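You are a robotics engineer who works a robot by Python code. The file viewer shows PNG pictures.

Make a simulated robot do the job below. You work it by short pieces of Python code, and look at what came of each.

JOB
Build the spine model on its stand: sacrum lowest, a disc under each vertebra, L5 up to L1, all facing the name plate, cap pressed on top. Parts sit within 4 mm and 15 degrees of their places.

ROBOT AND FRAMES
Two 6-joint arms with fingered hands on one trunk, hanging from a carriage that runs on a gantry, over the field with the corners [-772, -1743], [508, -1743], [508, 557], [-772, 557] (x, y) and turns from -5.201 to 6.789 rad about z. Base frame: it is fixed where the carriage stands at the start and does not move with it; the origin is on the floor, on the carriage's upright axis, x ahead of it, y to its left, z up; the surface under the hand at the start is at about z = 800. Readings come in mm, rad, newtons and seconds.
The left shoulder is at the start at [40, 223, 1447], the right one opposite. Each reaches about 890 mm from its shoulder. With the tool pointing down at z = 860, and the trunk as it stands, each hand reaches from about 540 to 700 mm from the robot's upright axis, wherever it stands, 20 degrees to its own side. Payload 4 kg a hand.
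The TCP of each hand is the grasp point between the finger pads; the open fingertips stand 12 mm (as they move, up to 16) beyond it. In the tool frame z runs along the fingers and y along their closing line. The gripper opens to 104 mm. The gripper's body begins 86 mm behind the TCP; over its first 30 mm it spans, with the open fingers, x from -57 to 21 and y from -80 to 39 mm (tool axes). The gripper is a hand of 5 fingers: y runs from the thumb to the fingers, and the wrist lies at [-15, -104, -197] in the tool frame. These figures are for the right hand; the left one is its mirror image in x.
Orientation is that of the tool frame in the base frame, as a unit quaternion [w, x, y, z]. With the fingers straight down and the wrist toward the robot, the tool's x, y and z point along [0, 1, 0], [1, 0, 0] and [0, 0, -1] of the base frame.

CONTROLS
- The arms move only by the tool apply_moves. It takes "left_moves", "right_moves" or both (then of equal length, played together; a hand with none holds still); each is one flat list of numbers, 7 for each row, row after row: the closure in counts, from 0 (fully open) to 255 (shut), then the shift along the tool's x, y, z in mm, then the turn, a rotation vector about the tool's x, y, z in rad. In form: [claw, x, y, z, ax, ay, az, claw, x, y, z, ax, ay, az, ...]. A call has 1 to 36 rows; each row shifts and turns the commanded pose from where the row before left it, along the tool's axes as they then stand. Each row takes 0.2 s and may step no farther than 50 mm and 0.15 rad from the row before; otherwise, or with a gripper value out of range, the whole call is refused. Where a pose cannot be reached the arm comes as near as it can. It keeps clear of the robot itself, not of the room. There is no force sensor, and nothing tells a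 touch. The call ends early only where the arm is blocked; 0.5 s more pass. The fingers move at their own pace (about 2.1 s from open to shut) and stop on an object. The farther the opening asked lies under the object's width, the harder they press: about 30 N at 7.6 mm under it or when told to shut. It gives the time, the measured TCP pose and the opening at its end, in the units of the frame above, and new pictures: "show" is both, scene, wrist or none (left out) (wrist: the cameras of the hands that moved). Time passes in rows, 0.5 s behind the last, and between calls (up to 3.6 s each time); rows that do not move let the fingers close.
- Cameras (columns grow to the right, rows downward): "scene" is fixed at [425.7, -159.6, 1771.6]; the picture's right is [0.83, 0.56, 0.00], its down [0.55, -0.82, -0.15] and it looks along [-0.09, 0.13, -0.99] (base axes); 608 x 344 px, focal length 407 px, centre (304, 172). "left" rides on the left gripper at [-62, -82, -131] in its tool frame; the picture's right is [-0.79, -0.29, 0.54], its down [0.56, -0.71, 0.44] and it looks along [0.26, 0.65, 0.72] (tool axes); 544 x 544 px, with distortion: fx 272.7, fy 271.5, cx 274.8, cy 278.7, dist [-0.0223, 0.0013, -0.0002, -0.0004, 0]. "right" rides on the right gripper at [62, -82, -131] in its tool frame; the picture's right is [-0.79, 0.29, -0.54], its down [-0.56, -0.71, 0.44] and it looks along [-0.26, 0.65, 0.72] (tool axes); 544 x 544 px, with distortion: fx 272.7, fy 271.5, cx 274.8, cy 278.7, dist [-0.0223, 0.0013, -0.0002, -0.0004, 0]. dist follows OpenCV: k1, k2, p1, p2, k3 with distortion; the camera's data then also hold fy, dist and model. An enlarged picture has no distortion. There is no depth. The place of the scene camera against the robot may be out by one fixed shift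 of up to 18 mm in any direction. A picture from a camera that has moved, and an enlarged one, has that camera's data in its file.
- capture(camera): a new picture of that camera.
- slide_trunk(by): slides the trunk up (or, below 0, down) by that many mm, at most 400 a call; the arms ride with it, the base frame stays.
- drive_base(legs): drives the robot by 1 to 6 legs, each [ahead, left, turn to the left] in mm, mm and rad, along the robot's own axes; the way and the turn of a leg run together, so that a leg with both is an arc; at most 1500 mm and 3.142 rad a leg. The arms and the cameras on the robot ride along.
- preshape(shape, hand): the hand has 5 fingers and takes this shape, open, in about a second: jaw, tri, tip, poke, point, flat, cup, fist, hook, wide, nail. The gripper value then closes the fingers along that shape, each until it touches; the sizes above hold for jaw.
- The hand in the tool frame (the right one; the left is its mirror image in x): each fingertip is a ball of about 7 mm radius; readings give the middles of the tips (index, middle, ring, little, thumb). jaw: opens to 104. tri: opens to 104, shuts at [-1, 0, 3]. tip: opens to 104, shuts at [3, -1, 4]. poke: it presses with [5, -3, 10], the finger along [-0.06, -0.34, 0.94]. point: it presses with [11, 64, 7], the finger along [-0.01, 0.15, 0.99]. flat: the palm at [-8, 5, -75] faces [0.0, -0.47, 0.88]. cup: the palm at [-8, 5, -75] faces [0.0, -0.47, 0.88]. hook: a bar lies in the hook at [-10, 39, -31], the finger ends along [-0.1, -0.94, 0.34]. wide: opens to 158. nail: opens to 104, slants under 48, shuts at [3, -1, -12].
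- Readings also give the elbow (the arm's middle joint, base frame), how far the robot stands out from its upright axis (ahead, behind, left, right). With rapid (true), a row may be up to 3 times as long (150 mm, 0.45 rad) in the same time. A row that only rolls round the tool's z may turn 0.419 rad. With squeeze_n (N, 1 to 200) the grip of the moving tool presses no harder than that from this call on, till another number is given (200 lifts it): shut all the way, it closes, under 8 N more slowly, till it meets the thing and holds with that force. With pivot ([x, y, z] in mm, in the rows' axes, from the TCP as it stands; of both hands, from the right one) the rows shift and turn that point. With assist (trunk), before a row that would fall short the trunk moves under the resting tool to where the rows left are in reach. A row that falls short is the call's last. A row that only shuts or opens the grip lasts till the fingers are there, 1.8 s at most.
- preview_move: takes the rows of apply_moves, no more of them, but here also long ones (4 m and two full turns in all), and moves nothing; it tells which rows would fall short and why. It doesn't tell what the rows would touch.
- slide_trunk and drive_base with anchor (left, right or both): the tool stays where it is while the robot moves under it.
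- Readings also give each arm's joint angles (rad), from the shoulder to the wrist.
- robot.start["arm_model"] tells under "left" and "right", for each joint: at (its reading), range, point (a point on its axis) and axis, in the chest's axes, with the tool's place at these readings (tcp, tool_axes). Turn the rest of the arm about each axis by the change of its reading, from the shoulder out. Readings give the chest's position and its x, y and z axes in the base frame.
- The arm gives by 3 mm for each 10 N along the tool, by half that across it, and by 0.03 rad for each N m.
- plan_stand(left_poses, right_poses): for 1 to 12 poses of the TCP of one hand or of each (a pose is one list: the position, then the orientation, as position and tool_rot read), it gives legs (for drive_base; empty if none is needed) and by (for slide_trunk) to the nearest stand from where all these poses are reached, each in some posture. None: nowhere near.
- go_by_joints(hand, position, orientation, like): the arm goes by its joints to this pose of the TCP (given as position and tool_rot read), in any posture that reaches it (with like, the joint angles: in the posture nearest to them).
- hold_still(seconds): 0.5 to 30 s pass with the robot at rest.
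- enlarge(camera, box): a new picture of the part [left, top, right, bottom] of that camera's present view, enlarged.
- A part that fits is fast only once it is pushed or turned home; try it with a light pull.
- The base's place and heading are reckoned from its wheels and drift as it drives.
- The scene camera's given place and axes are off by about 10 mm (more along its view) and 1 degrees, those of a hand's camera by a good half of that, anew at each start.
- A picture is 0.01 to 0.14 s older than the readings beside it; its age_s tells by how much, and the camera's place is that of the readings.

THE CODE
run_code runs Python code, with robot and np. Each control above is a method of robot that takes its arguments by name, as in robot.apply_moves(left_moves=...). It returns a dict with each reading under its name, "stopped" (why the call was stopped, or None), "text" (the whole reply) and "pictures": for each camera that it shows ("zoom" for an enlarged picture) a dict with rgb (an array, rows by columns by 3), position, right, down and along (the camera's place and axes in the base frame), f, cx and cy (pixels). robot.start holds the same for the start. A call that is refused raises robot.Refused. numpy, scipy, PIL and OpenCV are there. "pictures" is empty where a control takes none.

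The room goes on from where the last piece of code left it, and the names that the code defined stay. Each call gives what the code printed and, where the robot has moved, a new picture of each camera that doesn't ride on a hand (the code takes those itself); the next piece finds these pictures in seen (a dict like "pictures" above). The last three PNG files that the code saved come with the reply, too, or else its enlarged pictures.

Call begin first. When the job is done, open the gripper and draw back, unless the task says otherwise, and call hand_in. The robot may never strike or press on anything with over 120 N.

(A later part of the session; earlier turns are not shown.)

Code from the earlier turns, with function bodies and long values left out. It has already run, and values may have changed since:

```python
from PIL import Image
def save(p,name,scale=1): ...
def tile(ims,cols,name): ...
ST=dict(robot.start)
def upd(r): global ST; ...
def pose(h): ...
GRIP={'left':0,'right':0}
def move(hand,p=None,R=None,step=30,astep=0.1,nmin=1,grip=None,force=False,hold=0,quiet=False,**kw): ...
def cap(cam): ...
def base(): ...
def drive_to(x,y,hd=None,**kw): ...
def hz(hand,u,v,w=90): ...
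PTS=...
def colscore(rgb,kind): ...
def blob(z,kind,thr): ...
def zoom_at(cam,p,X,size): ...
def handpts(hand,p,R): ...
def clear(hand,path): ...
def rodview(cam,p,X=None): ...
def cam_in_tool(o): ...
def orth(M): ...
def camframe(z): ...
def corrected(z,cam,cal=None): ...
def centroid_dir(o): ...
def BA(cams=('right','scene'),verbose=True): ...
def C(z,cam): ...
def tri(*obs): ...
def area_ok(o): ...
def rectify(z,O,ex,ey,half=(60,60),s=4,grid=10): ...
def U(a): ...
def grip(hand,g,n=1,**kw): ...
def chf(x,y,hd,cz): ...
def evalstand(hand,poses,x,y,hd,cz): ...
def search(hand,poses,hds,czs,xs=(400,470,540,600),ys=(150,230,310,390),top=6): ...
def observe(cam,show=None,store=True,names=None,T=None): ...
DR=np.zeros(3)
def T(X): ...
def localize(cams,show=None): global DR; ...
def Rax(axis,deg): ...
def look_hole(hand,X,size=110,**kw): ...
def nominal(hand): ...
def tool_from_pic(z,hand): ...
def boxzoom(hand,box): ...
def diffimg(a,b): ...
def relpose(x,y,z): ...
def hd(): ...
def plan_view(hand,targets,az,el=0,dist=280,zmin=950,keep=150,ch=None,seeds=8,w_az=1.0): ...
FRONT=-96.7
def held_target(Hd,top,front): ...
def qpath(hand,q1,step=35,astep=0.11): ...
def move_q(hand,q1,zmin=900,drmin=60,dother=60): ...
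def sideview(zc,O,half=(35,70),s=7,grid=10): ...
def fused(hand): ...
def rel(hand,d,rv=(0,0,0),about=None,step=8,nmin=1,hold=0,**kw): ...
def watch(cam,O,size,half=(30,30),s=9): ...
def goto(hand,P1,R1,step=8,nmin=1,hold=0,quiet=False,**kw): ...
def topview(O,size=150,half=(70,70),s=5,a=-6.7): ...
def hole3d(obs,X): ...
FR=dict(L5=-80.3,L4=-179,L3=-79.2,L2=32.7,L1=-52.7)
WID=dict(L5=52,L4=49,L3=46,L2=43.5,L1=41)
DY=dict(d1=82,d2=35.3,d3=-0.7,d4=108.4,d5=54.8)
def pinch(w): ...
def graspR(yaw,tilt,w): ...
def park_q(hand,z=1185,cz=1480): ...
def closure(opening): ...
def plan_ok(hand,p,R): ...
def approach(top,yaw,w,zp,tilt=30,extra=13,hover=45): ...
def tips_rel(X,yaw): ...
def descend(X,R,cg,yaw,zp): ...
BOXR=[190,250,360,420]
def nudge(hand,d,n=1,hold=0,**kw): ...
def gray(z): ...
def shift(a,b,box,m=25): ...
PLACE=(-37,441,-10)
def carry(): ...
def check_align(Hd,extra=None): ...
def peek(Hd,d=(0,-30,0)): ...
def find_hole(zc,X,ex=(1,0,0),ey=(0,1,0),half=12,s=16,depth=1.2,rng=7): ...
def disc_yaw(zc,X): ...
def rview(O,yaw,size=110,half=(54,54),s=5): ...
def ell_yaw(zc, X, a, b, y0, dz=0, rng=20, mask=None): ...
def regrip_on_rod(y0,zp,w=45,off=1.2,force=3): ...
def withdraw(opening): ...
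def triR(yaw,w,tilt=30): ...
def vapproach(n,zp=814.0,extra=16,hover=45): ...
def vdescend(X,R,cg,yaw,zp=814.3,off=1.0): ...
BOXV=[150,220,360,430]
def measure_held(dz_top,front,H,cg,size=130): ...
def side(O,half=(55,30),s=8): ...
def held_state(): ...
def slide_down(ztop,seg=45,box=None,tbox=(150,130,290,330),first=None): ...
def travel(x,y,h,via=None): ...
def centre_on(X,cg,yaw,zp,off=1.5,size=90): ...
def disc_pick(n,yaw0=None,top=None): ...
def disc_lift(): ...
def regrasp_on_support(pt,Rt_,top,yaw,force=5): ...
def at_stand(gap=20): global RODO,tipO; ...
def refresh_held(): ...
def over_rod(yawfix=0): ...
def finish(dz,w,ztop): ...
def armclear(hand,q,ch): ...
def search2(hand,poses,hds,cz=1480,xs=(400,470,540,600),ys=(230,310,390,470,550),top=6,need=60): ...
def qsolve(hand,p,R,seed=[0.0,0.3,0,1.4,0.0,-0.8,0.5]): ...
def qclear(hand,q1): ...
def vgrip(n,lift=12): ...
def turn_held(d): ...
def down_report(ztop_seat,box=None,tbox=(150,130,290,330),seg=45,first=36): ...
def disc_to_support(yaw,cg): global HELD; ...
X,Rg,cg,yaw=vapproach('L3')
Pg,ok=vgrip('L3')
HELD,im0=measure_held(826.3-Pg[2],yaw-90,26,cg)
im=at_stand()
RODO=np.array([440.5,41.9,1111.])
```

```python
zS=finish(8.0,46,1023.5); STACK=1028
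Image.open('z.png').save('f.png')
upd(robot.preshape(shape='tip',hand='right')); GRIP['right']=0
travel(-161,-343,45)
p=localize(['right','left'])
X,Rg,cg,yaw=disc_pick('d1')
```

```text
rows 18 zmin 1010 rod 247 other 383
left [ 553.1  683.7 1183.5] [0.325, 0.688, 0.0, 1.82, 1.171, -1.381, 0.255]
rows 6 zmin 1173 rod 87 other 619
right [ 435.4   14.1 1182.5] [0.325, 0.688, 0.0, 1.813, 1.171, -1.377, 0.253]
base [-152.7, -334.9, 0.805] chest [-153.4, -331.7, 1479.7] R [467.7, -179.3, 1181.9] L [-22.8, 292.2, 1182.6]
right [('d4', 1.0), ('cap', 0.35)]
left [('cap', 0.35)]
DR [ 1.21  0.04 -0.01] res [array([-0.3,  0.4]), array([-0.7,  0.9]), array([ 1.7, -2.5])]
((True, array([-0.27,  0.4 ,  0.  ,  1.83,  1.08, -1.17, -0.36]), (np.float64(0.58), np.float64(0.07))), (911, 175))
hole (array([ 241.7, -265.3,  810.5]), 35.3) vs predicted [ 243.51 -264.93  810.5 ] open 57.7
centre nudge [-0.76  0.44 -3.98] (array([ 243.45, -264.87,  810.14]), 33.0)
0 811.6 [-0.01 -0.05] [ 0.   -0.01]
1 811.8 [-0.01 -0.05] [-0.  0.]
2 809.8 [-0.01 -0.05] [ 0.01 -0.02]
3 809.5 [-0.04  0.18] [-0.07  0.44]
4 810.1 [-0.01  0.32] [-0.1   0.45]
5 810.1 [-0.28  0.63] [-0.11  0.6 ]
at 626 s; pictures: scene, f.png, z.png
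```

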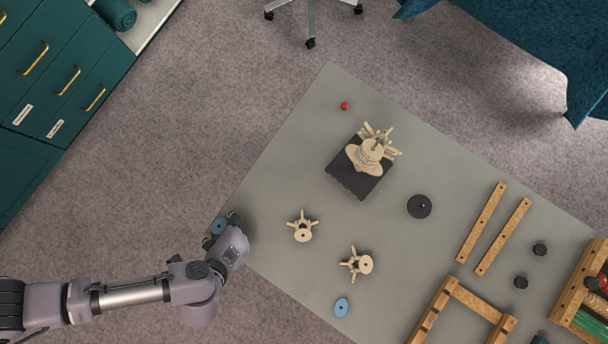

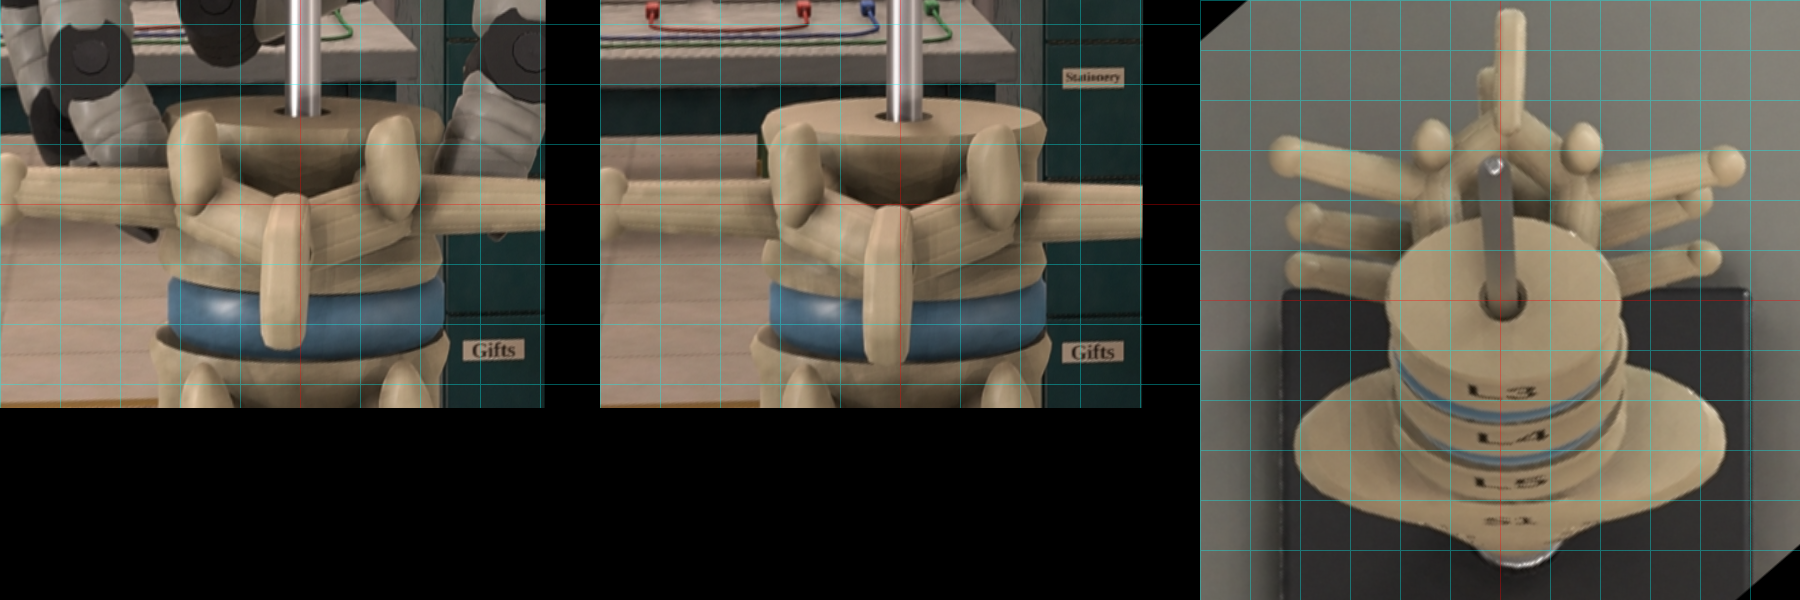

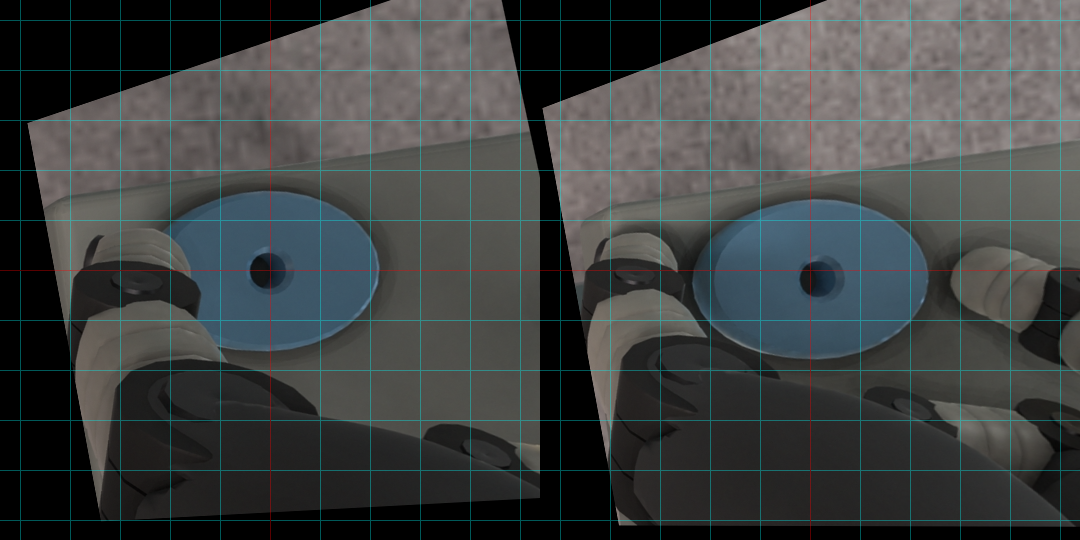

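```python
nudge('right',[0,0,2.6],2,hold=1); print(fused('right')[0])
pt,Rt_,L1top=disc_to_support(yaw,cg)
HELD=regrasp_on_support(pt,Rt_,L1top+[0,0,10],FR['L1']+90+DR[2])
```

```text
[ 245.72 -265.55  809.15]
grip z 809.7466128496076 open 50.2 29.1 shift [ 8.65 -8.72]
Traceback (most recent call last):
  File "code109", line 3, in <module>
    pt,Rt_,L1top=disc_to_support(yaw,cg)
                 ~~~~~~~~~~~~~~~^^^^^^^^
  File "code100", line 4, in disc_to_support
    Pg,ok,b,c=disc_lift(); assert ok
                                  ^^
AssertionError
at 631 s; pictures: scene, 1348_zoom.png, 1351_zoom.png
```

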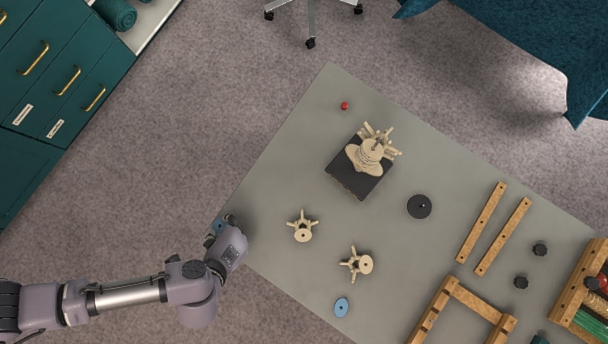

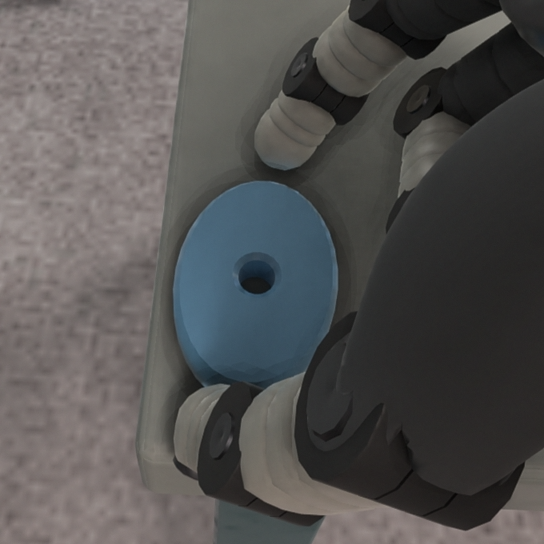

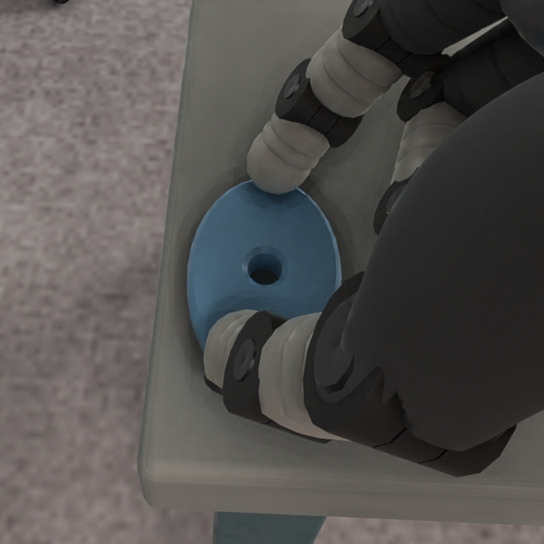

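```python
GRIP['right']=closure(58); nudge('right',[0,0,20],3,hold=4)
def disc_descend(X,Rg,cg,yaw):
    h,p,zc,im=look_hole('right',X,90); X=h[0]; print(h)
    im=rectify(zc,X,U(yaw),U(yaw+90),(54,54),5)
    tg=np.array([X[0],X[1],809.3])-Rg@cg+U(yaw+90)*1.2
    goto('right',tg+[0,0,14],Rg,step=12,quiet=True,hold=1)
    goto('right',tg+[0,0,5.5],Rg,step=4,quiet=True,hold=1)
    a=boxzoom('right',BOXR)
    centre_on(X,cg,yaw,811.8,off=1.2)
    for k in range(7):
        b=boxzoom('right',BOXR); st=shift(a,b,(190,400,300,490)); si=shift(a,b,(280,20,380,110)); z=fused('right')[0][2]
        print(k,round(z,1),st,si)
        if max(np.abs(st).max(),np.abs(si).max())>0.3: break
        nudge('right',[0,0,-0.7])
    im2,zc=rview(X,yaw,100); tile([im,im2],2,'z.png')
    return X
X=disc_descend(X,Rg,cg,yaw)
```

```text
(array([ 243.95, -263.55,  810.5 ]), 33.1)
centre nudge [-1.32  0.56 -2.42] (array([ 244.26, -264.49,  809.56]), 33.1)
0 814.0 [0.01 0.03] [-0.02  0.  ]
1 812.4 [ 0.01 -0.  ] [0.02 0.02]
2 810.3 [0.   0.01] [0.01 0.05]
3 809.8 [-1.71 -0.05] [ 0.02 -0.  ]
at 637 s; pictures: scene, z.png
```

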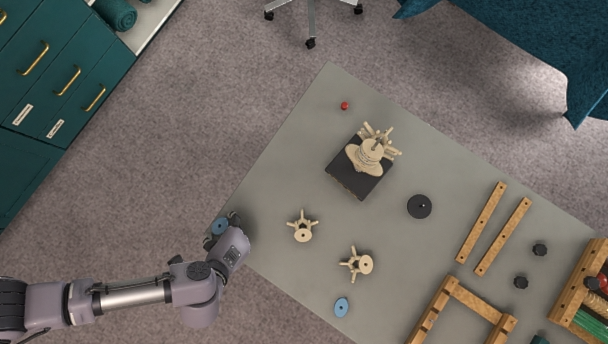

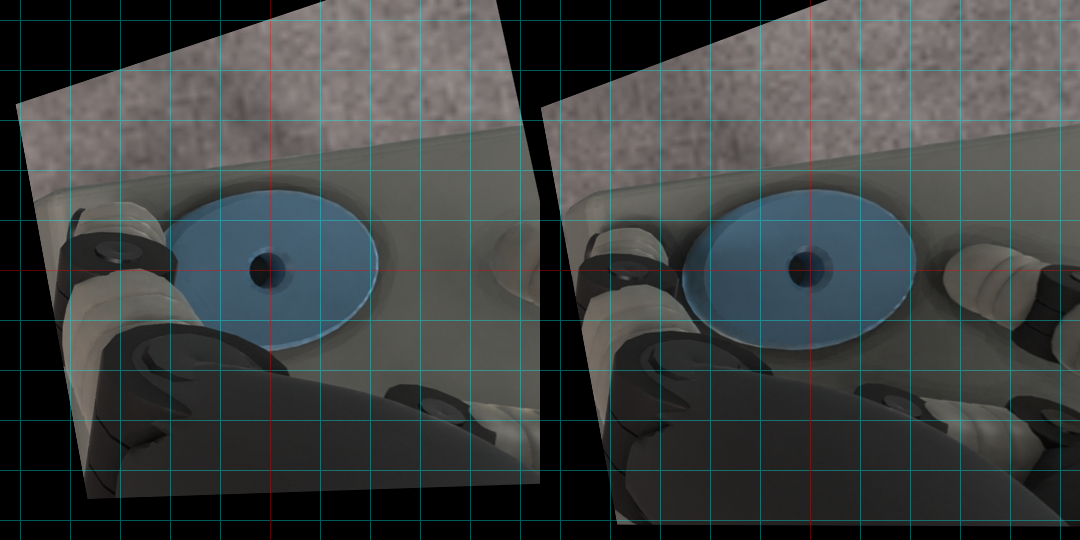

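```python
nudge('right',[0,0,25],3); nudge('right',list(U(yaw-90)*60+[0,0,30]),3)
def scene_disc(n):
    Xm=np.r_[PTS[n][:2],810.5]; zS=C(zoom_at('scene',C(cap('scene'),'scene'),Xm,90),'scene'); y,c=disc_yaw(zS,Xm+[0,0,-2]); return y,Xm[:2]+c
y,c=scene_disc('d1'); print(y,c)
DY['d1']=y if y>0 else y+180; PTS['d1'][:2]=c
yaw=DY['d1']+DR[2]; Rg,cg=graspR(yaw,30,45); X=T(np.r_[c,810.5])
goto('right',np.array([X[0],X[1],809.3+30])-Rg@cg,Rg,step=15,hold=2)
X=disc_descend(X,Rg,cg,yaw)
```

```text
87.71414815110995 [ 243.63 -263.96]
right [ 251.15 -264.72  840.53] err [ 0.94 -0.44  0.28] rot [-0.06 -0.21  0.24] open 60.0
(array([ 244.33, -264.06,  810.5 ]), 35.3)
centre nudge [ 0.48  0.89 -3.94] (array([ 243.14, -262.63,  810.56]), 33.3)
0 811.7 [0.   0.03] [0.   0.02]
1 811.3 [0.02 0.06] [0.02 0.03]
2 810.4 [-0.13  0.1 ] [ 0.04 -0.02]
3 810.5 [-0.18  0.15] [ 0.04 -0.02]
4 809.7 [-0.64  1.21] [-0.03  0.2 ]
at 646 s; pictures: scene, z.png
```

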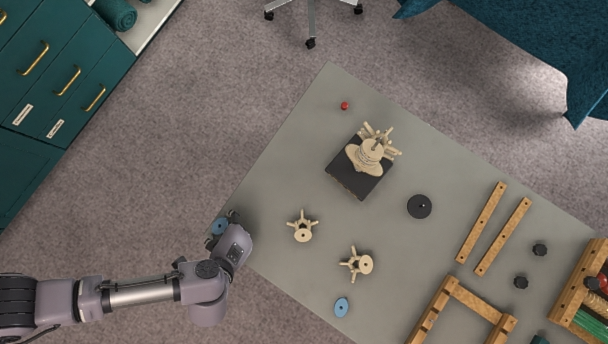

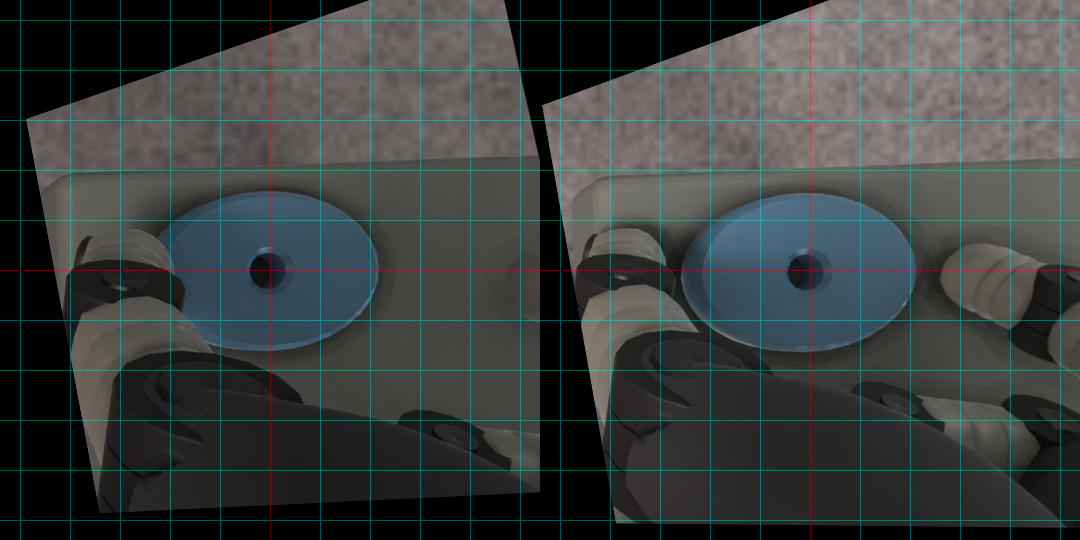

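```python
def disc_lift():
    grip('right',closure(50),2); grip('right',255,3,squeeze_n=3)
    for k in range(5):
        if ST['right_opening']<43.5: break
        print('open',ST['right_opening']); nudge('right',[0,0,0.5],1,hold=4)
    assert ST['right_opening']<43.5
    b=boxzoom('right',BOXR); Pg,_=fused('right'); o=ST['right_opening']
    nudge('right',[0,0,8],4,hold=2)
    c=boxzoom('right',BOXR); s=shift(b,c,(215,235,285,295)); print('grip z',Pg[2],'open',o,ST['right_opening'],'shift',s)
    return Pg,np.abs(s).max()<6 and ST['right_opening']>37,b,c
nudge('right',[0,0,1.2],1,hold=1)
pt,Rt_,L1top=disc_to_support(yaw,cg)
HELD=regrasp_on_support(pt,Rt_,L1top+[0,0,10],FR['L1']+90+DR[2])
```

```text
grip z 810.0221300150636 open 42.5 42.1 shift [2.21 0.33]
held {'top': array([ 3.35, -2.28,  1.52]), 'up': array([ 0.5 , -0.05, -0.86]), 'front': array([-0.85,  0.14, -0.5 ]), 'H': 10} score 27.1
((True, array([ 0.12,  0.22,  0.  ,  1.21,  0.68, -0.67,  0.14]), (np.float64(0.62), np.float64(0.11))), (849, 169))
right at [ 425.3 -171.2  858.4] err [-0.77  0.37  0.38] rot err [0.23 0.06 0.3 ] open 41.8 (np.float64(0.62), np.float64(0.07))
open 41.8
right [ 426.46 -171.89  836.57] err [ 0.39 -0.32  0.35] rot [-0.25 -0.11  0.2 ] open 42.1
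centre nudge [-1.31 -0.42 -3.54] (array([ 422.62, -168.98,  835.19]), 27.2)
yaw fit (79.1, 35.78759901545866, 0.5, 0.3, 0.6) 37.28759901545866
grip z 832.34405953087 open 39.7 39.7 shift [-0.33  0.38]
held {'top': array([ 4.84, -0.93, -1.98]), 'up': array([ 0.49, -0.05, -0.87]), 'front': array([-0.86,  0.14, -0.5 ]), 'H': 10} score 24.4
at 664 s; pictures: scene, z.png
```

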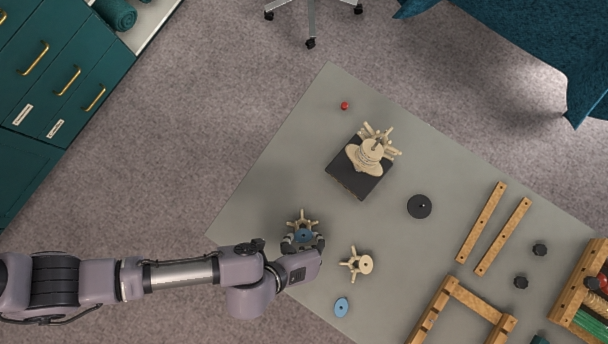

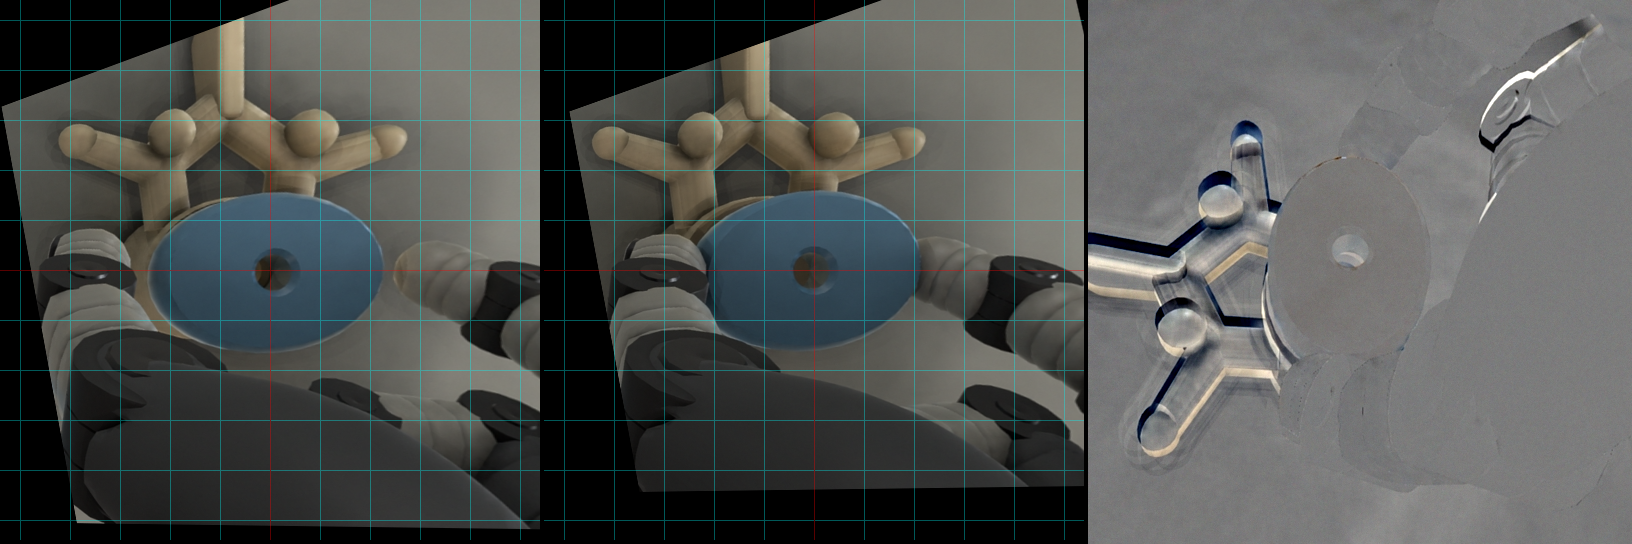

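```python
PTS.pop('d1',None)
def carry(via=()):
    P,R=pose('right')
    move('right',[P[0],P[1],max(P[2],900)],step=25,quiet=True)
    pt,Rt_=held_target(HELD,relpose(520,-290,1180),FRONT-PLACE[2]+hd())
    (ok,q,info),(zm,dr)=plan_ok('right',pt,Rt_); print(ok,q,info,zm,dr); assert dr>90 and ok
    move('right',pt,Rt_,step=25,astep=0.07)
    for w in via: drive_to(*w)
    drive_to(*PLACE)
carry(via=[(-80,-50,10)])
RODO=np.array([440.4,42.2,1111.]); tipO=RODO.copy()
im=at_stand(); save({'rgb':im},'t.png')
h=over_rod(-6)
```

```text
True [ 0.21  0.54  0.    2.05  0.83 -1.43  0.6 ] (np.float64(0.46), np.float64(0.09)) 918 154
right at [ 418.9 -167.1 1175.5] err [-0.71 -3.53 -0.34] rot err [ 0.06 -0.31 -0.55] open 39.7 (np.float64(0.46), np.float64(0.08))
base [-81.3, -52.3, 0.178] chest [-81.0, -51.7, 1478.6] R [481.1, -251.3, 1176.2] L [391.0, 377.8, 1184.0]
base [-35.0, 443.0, -0.174] chest [-35.9, 443.4, 1479.5] R [422.3, 63.6, 1176.1] L [553.8, 684.7, 1184.0]
rows 18 zmin 989 rod 217 other 217
left [ 562.9  238.1 1051.9] [0.702, -0.155, 0.0, 0.569, 1.772, -1.005, -1.384]
held moved [-0.38 -0.12  0.  ] 30.1
right [ 438.25   39.12 1122.36] err [-2.08  0.1   0.52] rot [ 0.22  0.09 -0.02] open 40.8
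left image right dir -186 | right image right dir -99 | hole (array([ 439.17,   42.17, 1126.7 ]), 29.0) rod [ 440.4   42.2 1111. ] bottom gap 5.7
at 685 s; pictures: scene, t.png, al.png
```

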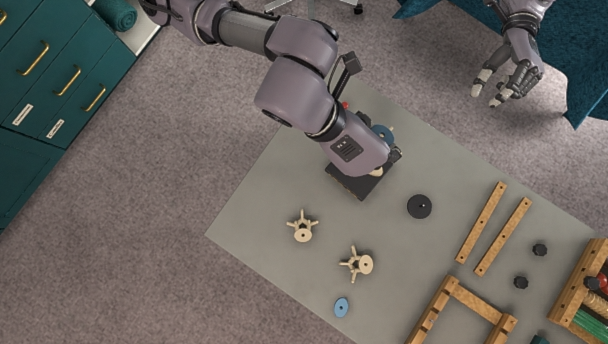

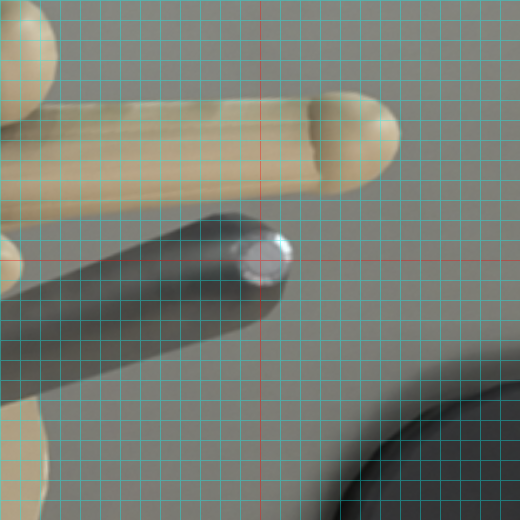

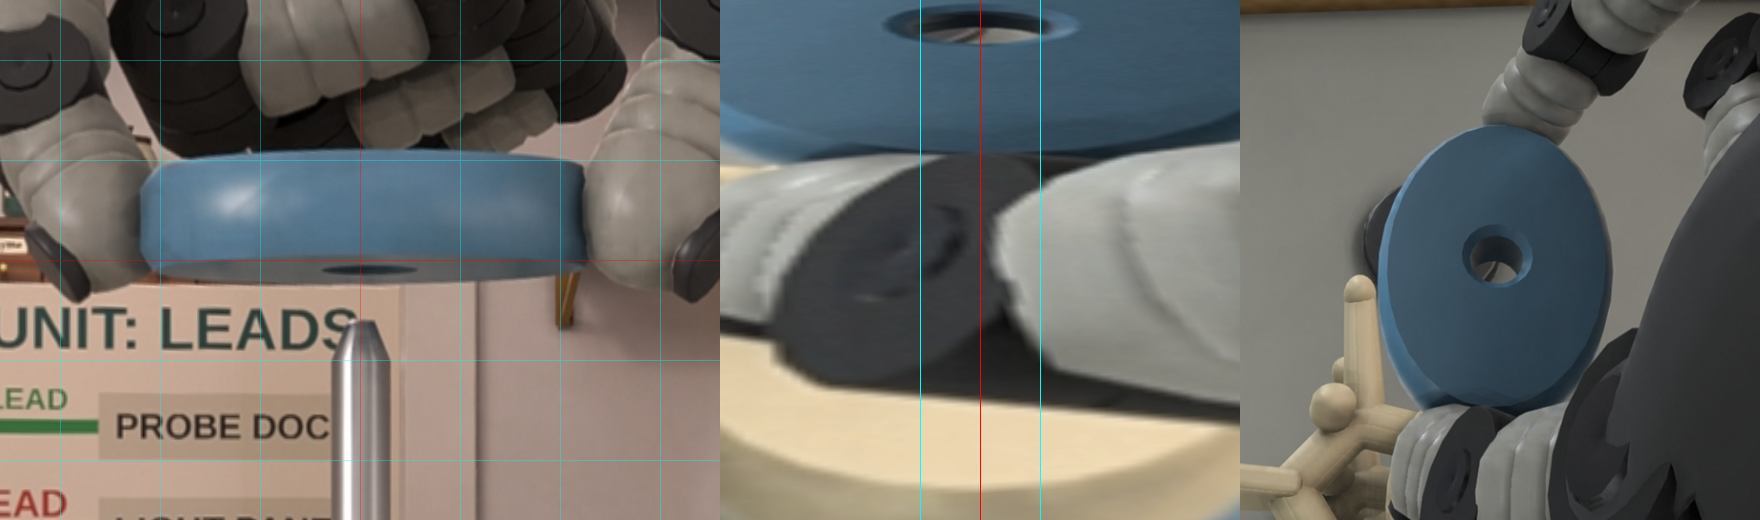

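```python
RODO=np.array([440.1,42.2,1111.])
nudge('right',[0.7,0,-1],1,hold=1)
down_report(1033,box=BOXR,tbox=(280,20,380,110),seg=36,first=20)
```

```text
top [ 440.06   41.62 1104.68] shift px [0.03 1.03] open 39.9
top [ 440.52   41.93 1069.01] shift px [-0.18  1.37] open 39.9
top [ 439.89   41.68 1040.11] shift px [-0.12  1.46] open 39.9
at 690 s; pictures: scene, z.png
```

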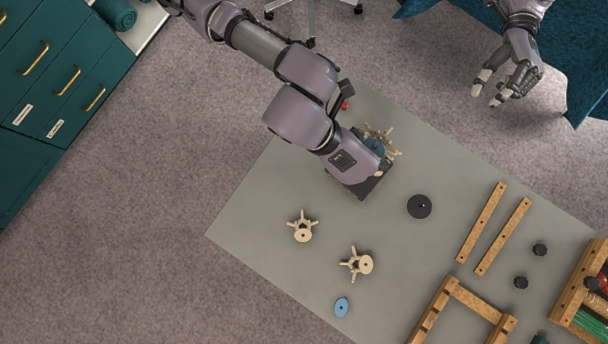

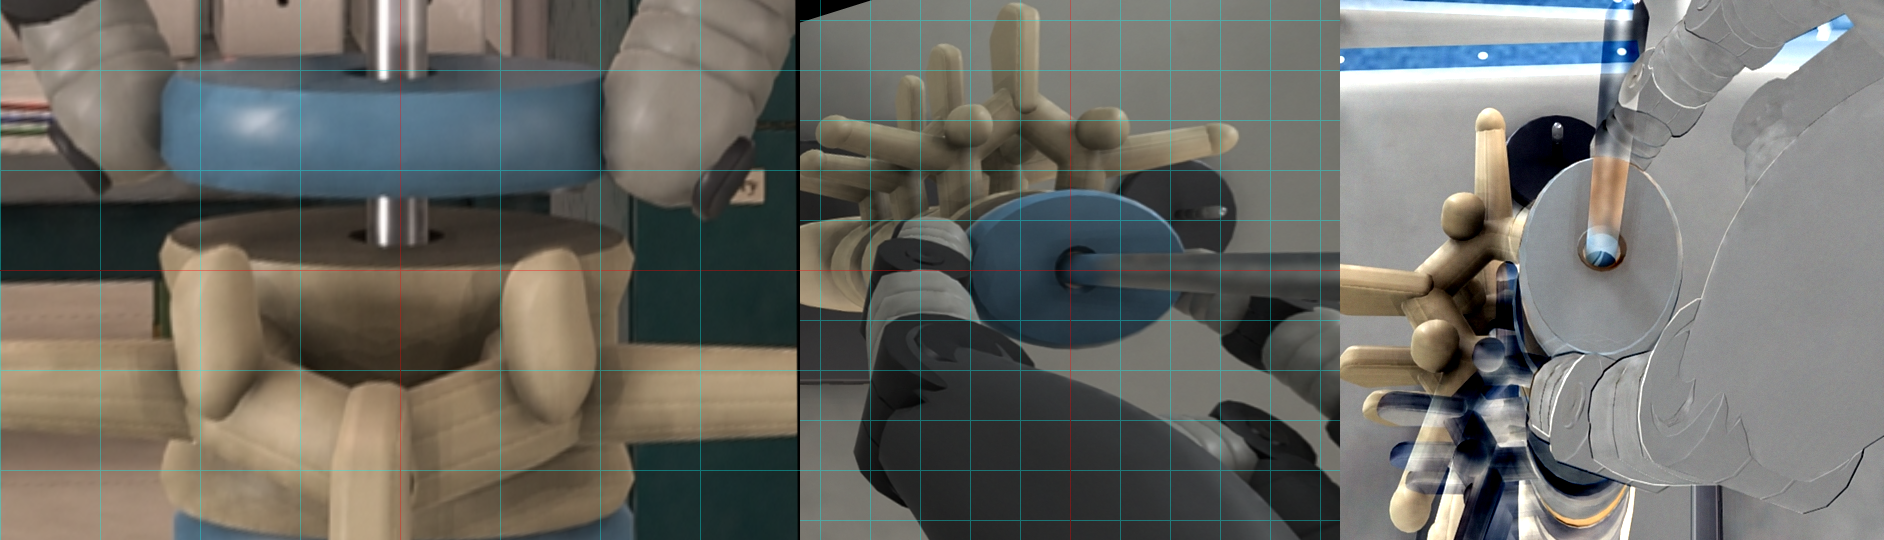

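```python
zS=finish(6.0,45,1033.5); print(disc_yaw(zS,np.array([441.2,41.9,1033.5]))); STACK=1036
Image.open('z.png').save('f.png')
upd(robot.preshape(shape='tri',hand='right')); GRIP['right']=0
travel(370,-570,95,via=[(0,-100,95),(0,-570,95)])
p=localize(['right','left'])
X,Rg,cg,yaw=vapproach('L2')
```

```text
(np.float64(22.24701922743741), array([-0.53, -3.32]))
rows 18 zmin 1010 rod 249 other 398
left [ 553.3  686.4 1182.5] [0.318, 0.693, 0.0, 1.82, 1.176, -1.368, 0.258]
rows 6 zmin 1174 rod 87 other 620
right [ 438.7   16.9 1182. ] [0.33, 0.681, 0.0, 1.812, 1.166, -1.386, 0.25]
base [-1.5, -104.2, 1.644] chest [0.5, -105.6, 1478.0] R [298.2, 459.1, 1183.3] L [-378.4, 407.5, 1183.7]
base [0.1, -563.0, 1.65] chest [-0.4, -562.3, 1479.1] R [295.0, 3.7, 1182.5] L [-381.9, -52.9, 1182.9]
base [375.1, -568.1, 1.656] chest [373.1, -568.5, 1479.0] R [666.4, -0.8, 1182.9] L [-10.4, -60.3, 1183.7]
right []
left []
no landmarks
((True, array([-0.06,  0.37,  0.  ,  1.68,  1.11, -1.2 , -0.41]), (np.float64(0.66), np.float64(0.08))), (925, 152)) (array([ 0.1 ,  0.26,  0.  ,  1.12,  1.17, -1.06, -0.82]), np.float64(0.03551717947723557))
hole (array([ 579.93, -140.79,  826.  ]), 27.4) vs predicted [ 580.31 -143.16  826.  ] open 59.3
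at 723 s; pictures: scene, f.png, z.png
```

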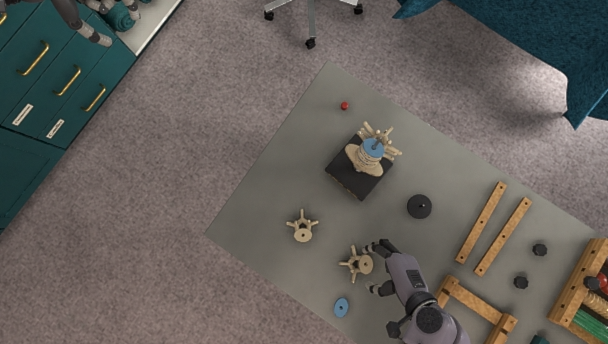

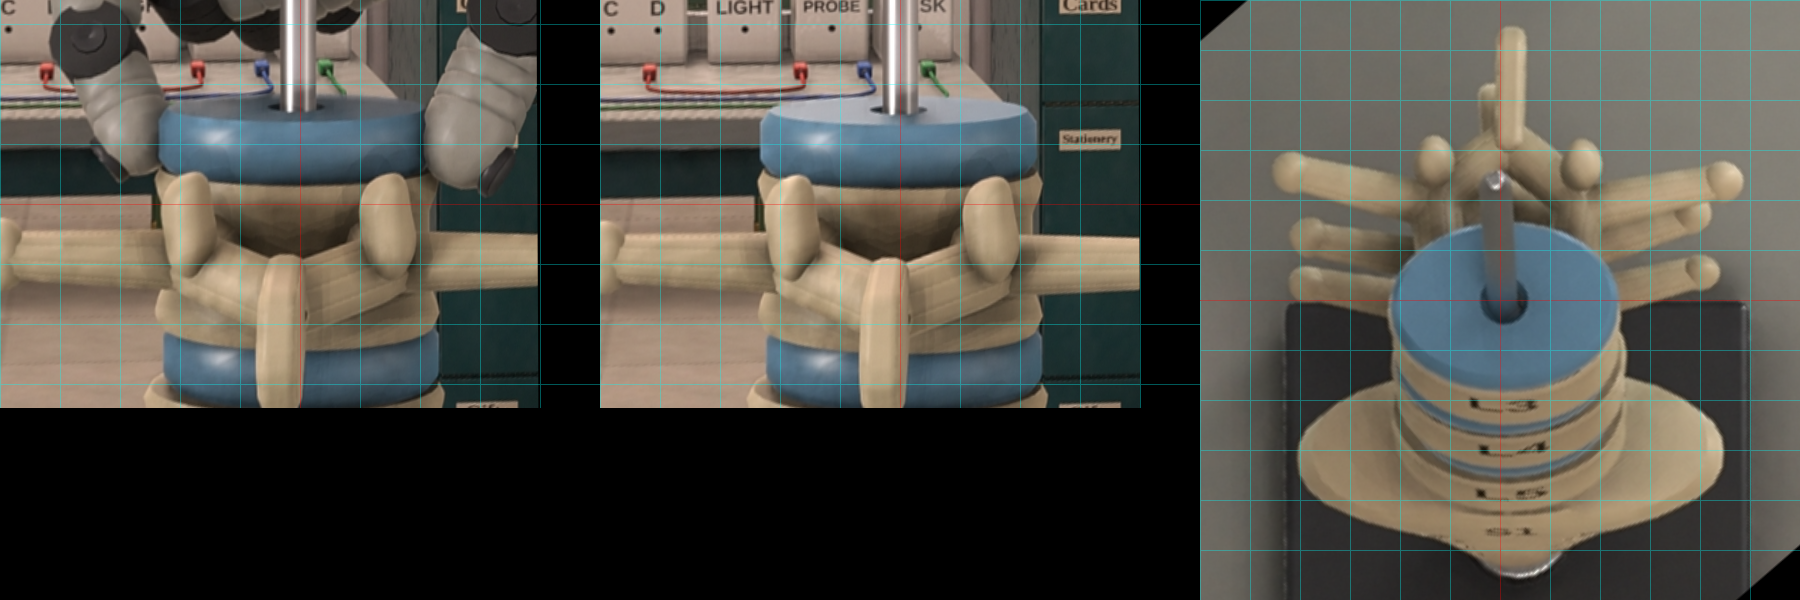

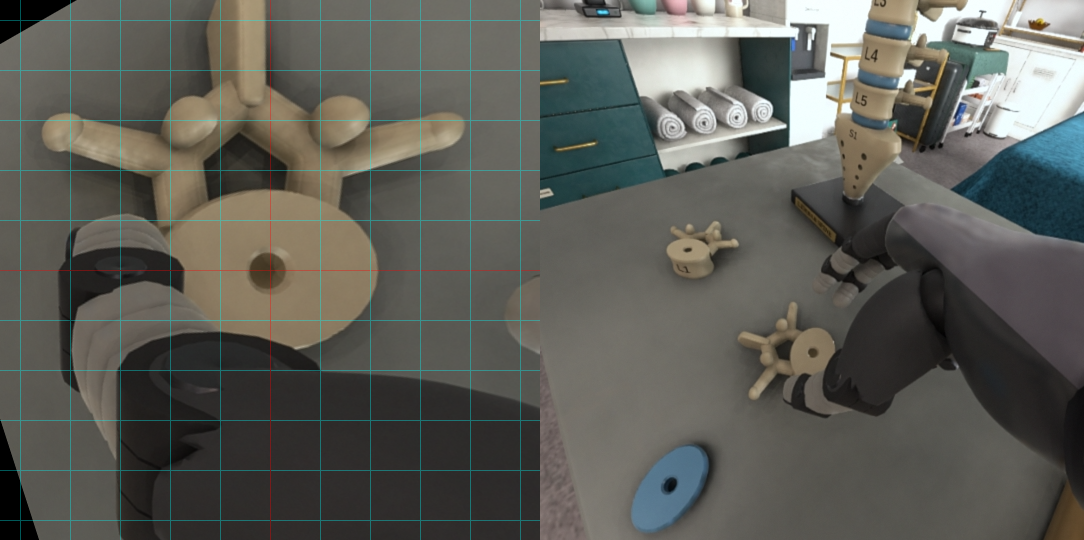

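```python
X[2]=826.3
im=vdescend(X,Rg,cg,yaw,zp=814.5)
Pg,ok=vgrip('L2'); assert ok
HELD,im0=measure_held(826.3-Pg[2],yaw-90,26,cg)
tile([im,im0],2,'z.png'); REFV=boxzoom('right',BOXV)
```

```text
final nudge [-1.78 -0.47 -2.34] (array([ 579.  , -141.47,  826.63]), 26.9)
[ 579.43 -140.22  817.49] [ 580.08 -140.21  817.7 ]
[ 579.55 -140.38  817.48] 38.6 36.6 [[8.2, 26.4, 4.0], [-10.0, 24.7, 4.0]] [-0.1, -26.8, 3.5]
Traceback (most recent call last):
  File "code116", line 4, in <module>
    Pg,ok=vgrip('L2'); assert ok
                              ^^
AssertionError
at 731 s; pictures: scene, g.png
```

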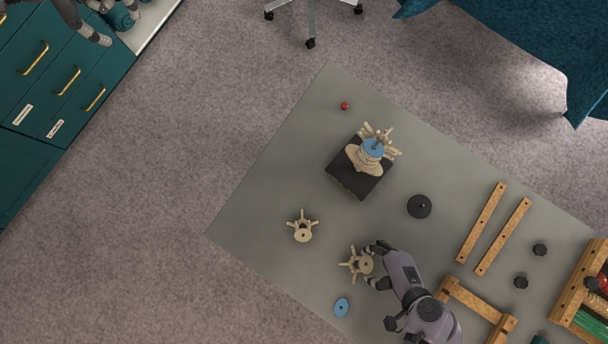

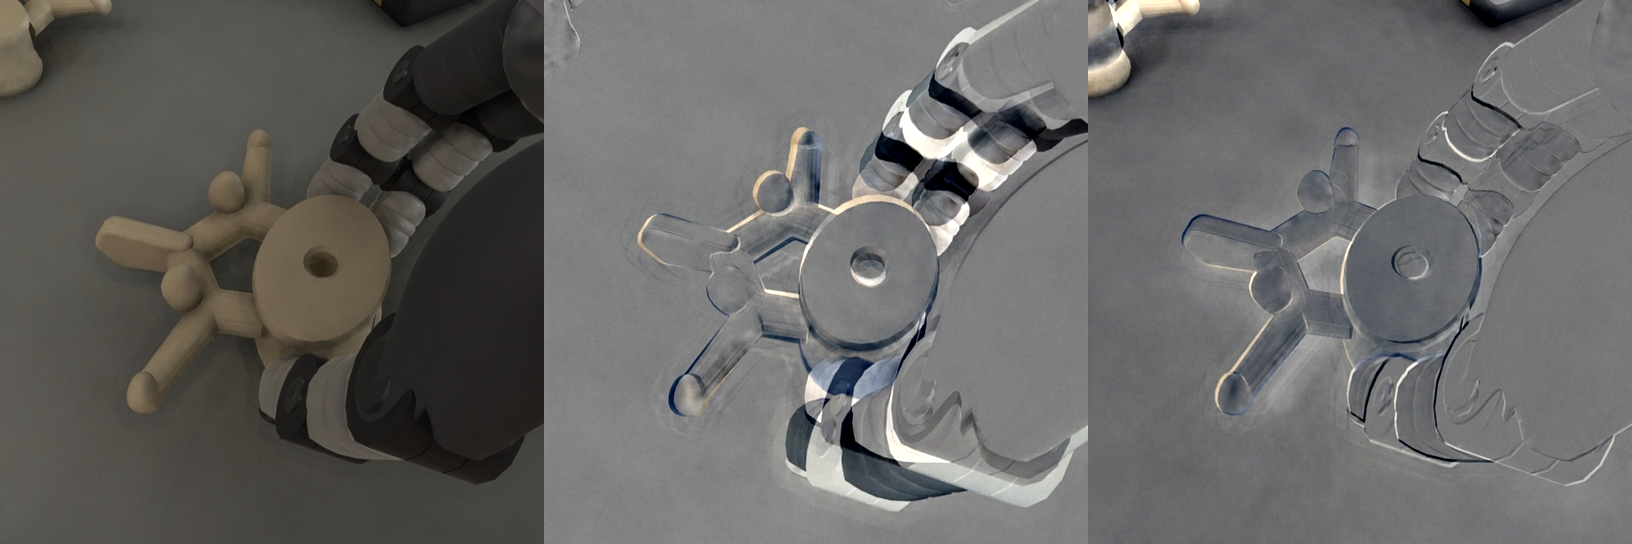

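```python
a0=boxzoom('right',BOXV); upd(robot.hold_still(seconds=4)); nudge('right',[0,0,4],2,hold=2); b0=boxzoom('right',BOXV)
print(ST['right_opening'],ST['right_fingertips'],shift(a0,b0,(90,130,290,420)))
HELD,im0=measure_held(826.3-Pg[2],yaw-90,26,cg)
tile([diffimg(a0,b0),im0],2,'z.png')
```

```text
36.8 [[8.2, 26.4, 4.0], [-10.0, 24.7, 4.0], [-26.2, -4.4, -66.1], [-43.4, -6.6, -71.1], [-0.1, -26.8, 3.5]] [1.09 1.85]
held {'top': array([ 6.21,  1.  , -6.57]), 'up': array([ 0.5 ,  0.02, -0.86]), 'front': array([-0.86,  0.  , -0.5 ]), 'H': 26} score 27.7
at 736 s; pictures: scene, z.png
```

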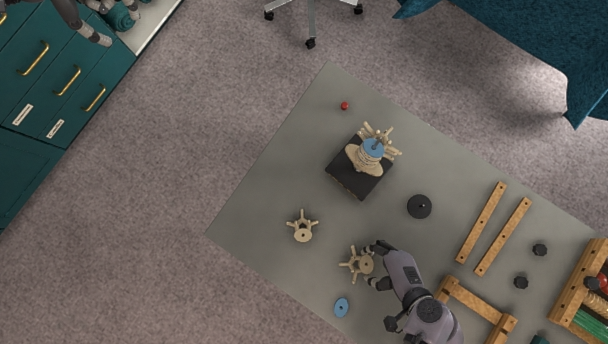

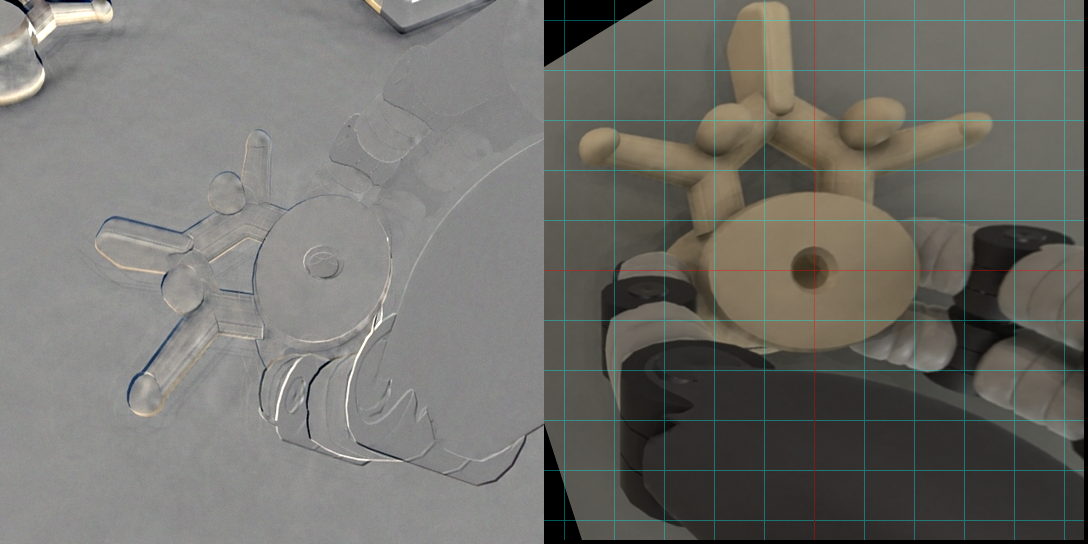

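```python
P,R=fused('right'); nudge('right',[0,0,Pg[2]+0.3-P[2]],6,hold=1)
grip('right',closure(WID['L2']+14),2)
yaw2=yaw+3.2
X=held_state(); X[2]=826.3
Rg,cg,tp=triR(yaw2,WID['L2']-3)
nudge('right',[0,0,15],3)
im=vdescend(X,Rg,cg,yaw2,zp=814.5,off=2.5)
Pg,ok=vgrip('L2')
a0=boxzoom('right',BOXV); upd(robot.hold_still(seconds=4)); b0=boxzoom('right',BOXV); print(ok,ST['right_opening'],shift(a0,b0,(90,130,290,420)))
HELD,im0=measure_held(826.3-Pg[2],yaw2-90,26,cg)
tile([im,im0,diffimg(a0,b0)],3,'z.png'); REFV=boxzoom('right',BOXV)
```

```text
final nudge [-0.76  0.93 -3.89] (array([ 576.72, -140.17,  825.48]), 27.0)
[ 575.69 -139.08  817.02] [ 575.74 -140.84  817.7 ]
[ 575.67 -139.05  816.97] 38.7 38.7 [[8.1, 25.6, 3.9], [-9.9, 27.1, 3.7]] [-0.1, -26.7, 3.2]
True 38.7 [ 0. -0.]
held {'top': array([ 3.54,  1.78, -8.68]), 'up': array([ 0.5 ,  0.03, -0.86]), 'front': array([-0.87, -0.  , -0.5 ]), 'H': 26} score 26.8
at 752 s; pictures: scene, g.png, z.png
```

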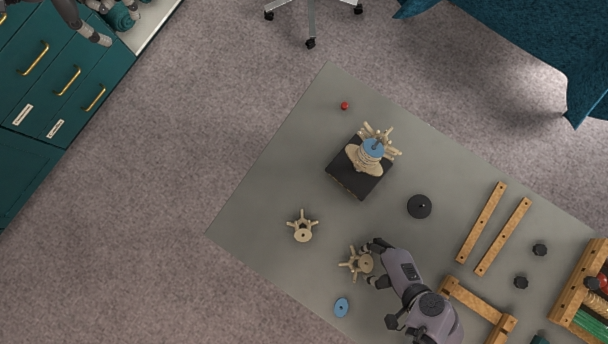

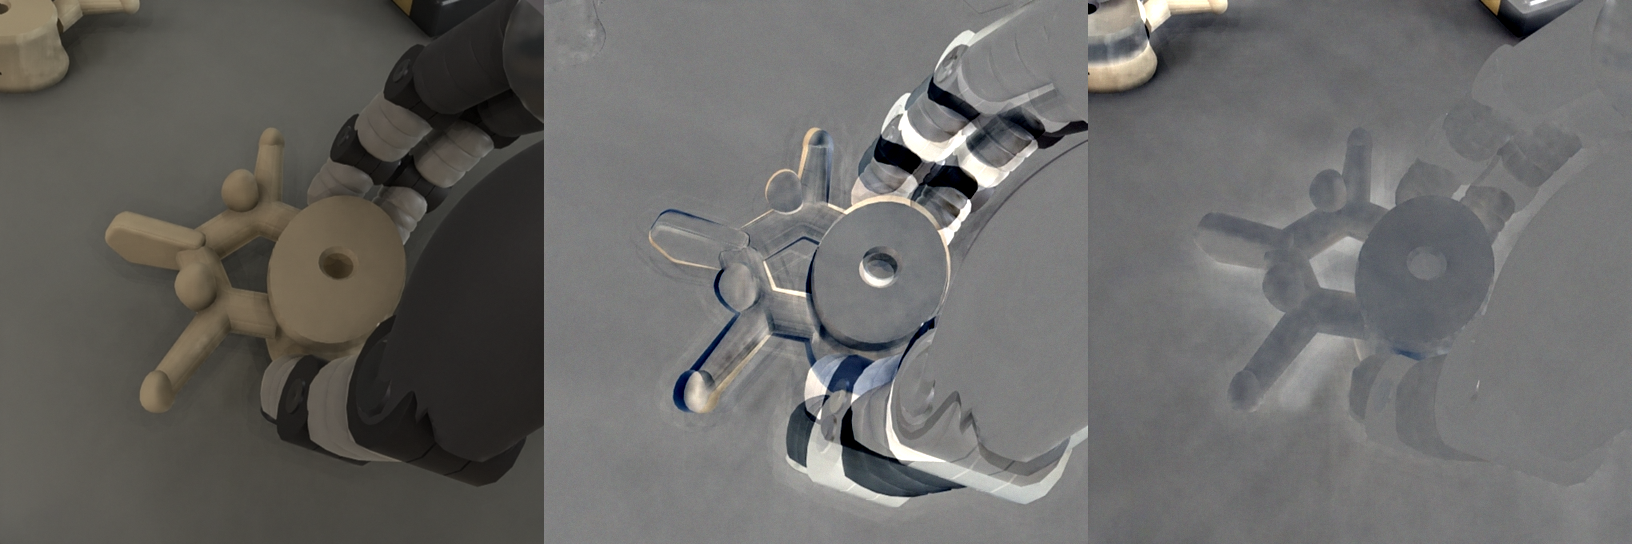

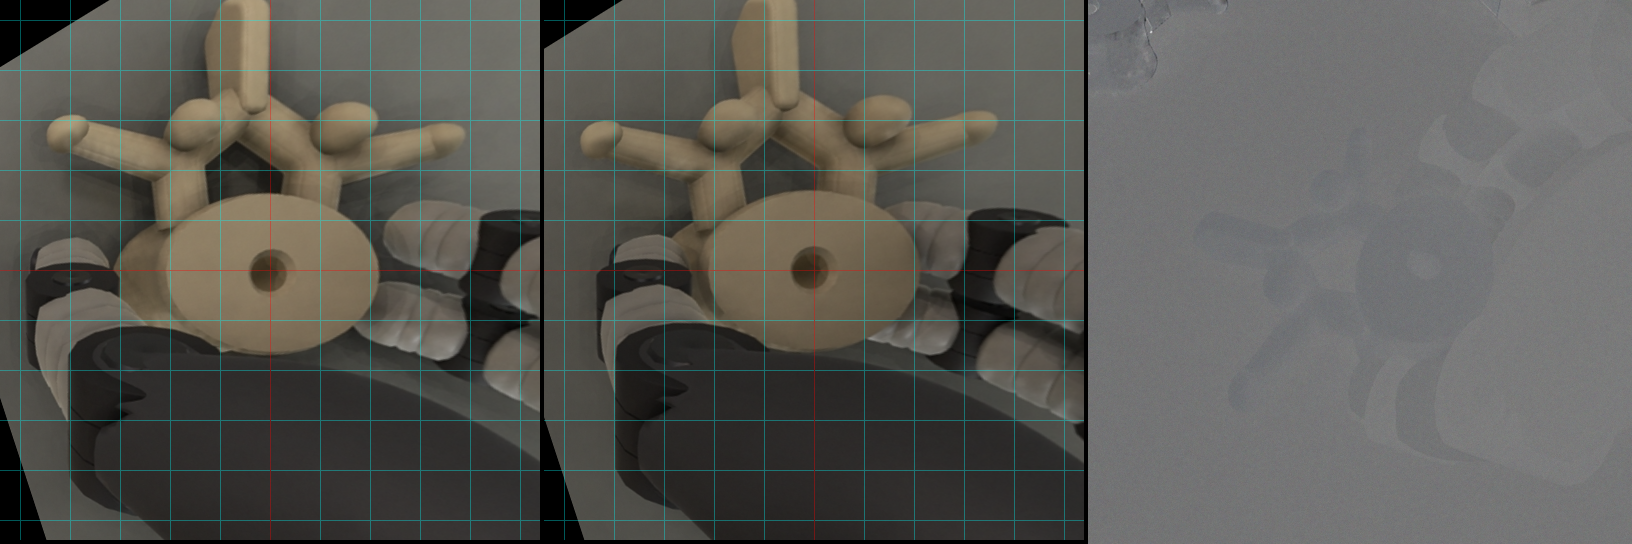

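```python
turn_held(1.9)
carry(via=[(100,-520,60),(0,-150,20),(-30,150,-10)])
RODO=np.array([440.4,42.2,1111.]); tipO=RODO.copy()
im=at_stand(); e=boxzoom('right',BOXV); tile([im,diffimg(REFV,e)],2,'t.png')
h=over_rod()
```

```text
True [ 0.18  0.58  0.    2.04  0.91 -1.33  0.48] (np.float64(0.47), np.float64(0.12)) 914 137
right at [ 620.1  -29.7 1172.4] err [ 0.92 -2.82  1.73] rot err [ 0.06 -0.09 -0.15] open 38.7 (np.float64(0.47), np.float64(0.1))
base [96.1, -518.9, 1.038] chest [96.7, -519.8, 1479.3] R [609.6, -222.4, 1172.2] L [76.7, 117.9, 1184.0]
base [-1.6, -147.3, 0.354] chest [-2.6, -150.0, 1478.9] R [583.7, -244.9, 1171.9] L [386.0, 355.3, 1183.5]
base [-32.2, 149.3, -0.181] chest [-32.3, 146.7, 1478.6] R [423.2, -231.0, 1171.5] L [558.5, 385.7, 1183.5]
base [-38.2, 439.4, -0.185] chest [-38.0, 435.5, 1479.8] R [418.7, 56.2, 1172.2] L [553.5, 673.9, 1182.4]
rows 18 zmin 990 rod 204 other 159
left [ 558.   225.9 1053.5] [0.702, -0.155, 0.0, 0.571, 1.773, -1.009, -1.388]
held moved [-0.12 -0.75  0.  ] 42.1
right [ 439.47   43.23 1133.66] err [ 0.27 -1.23  0.99] rot [-0.08  0.06  0.01] open 38.1
left image right dir -185 | right image right dir -91 | hole (array([ 441.69,   40.66, 1142.96]), 42.5) rod [ 440.4   42.2 1111. ] bottom gap 6.0
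at 780 s; pictures: scene, t.png, al.png
```

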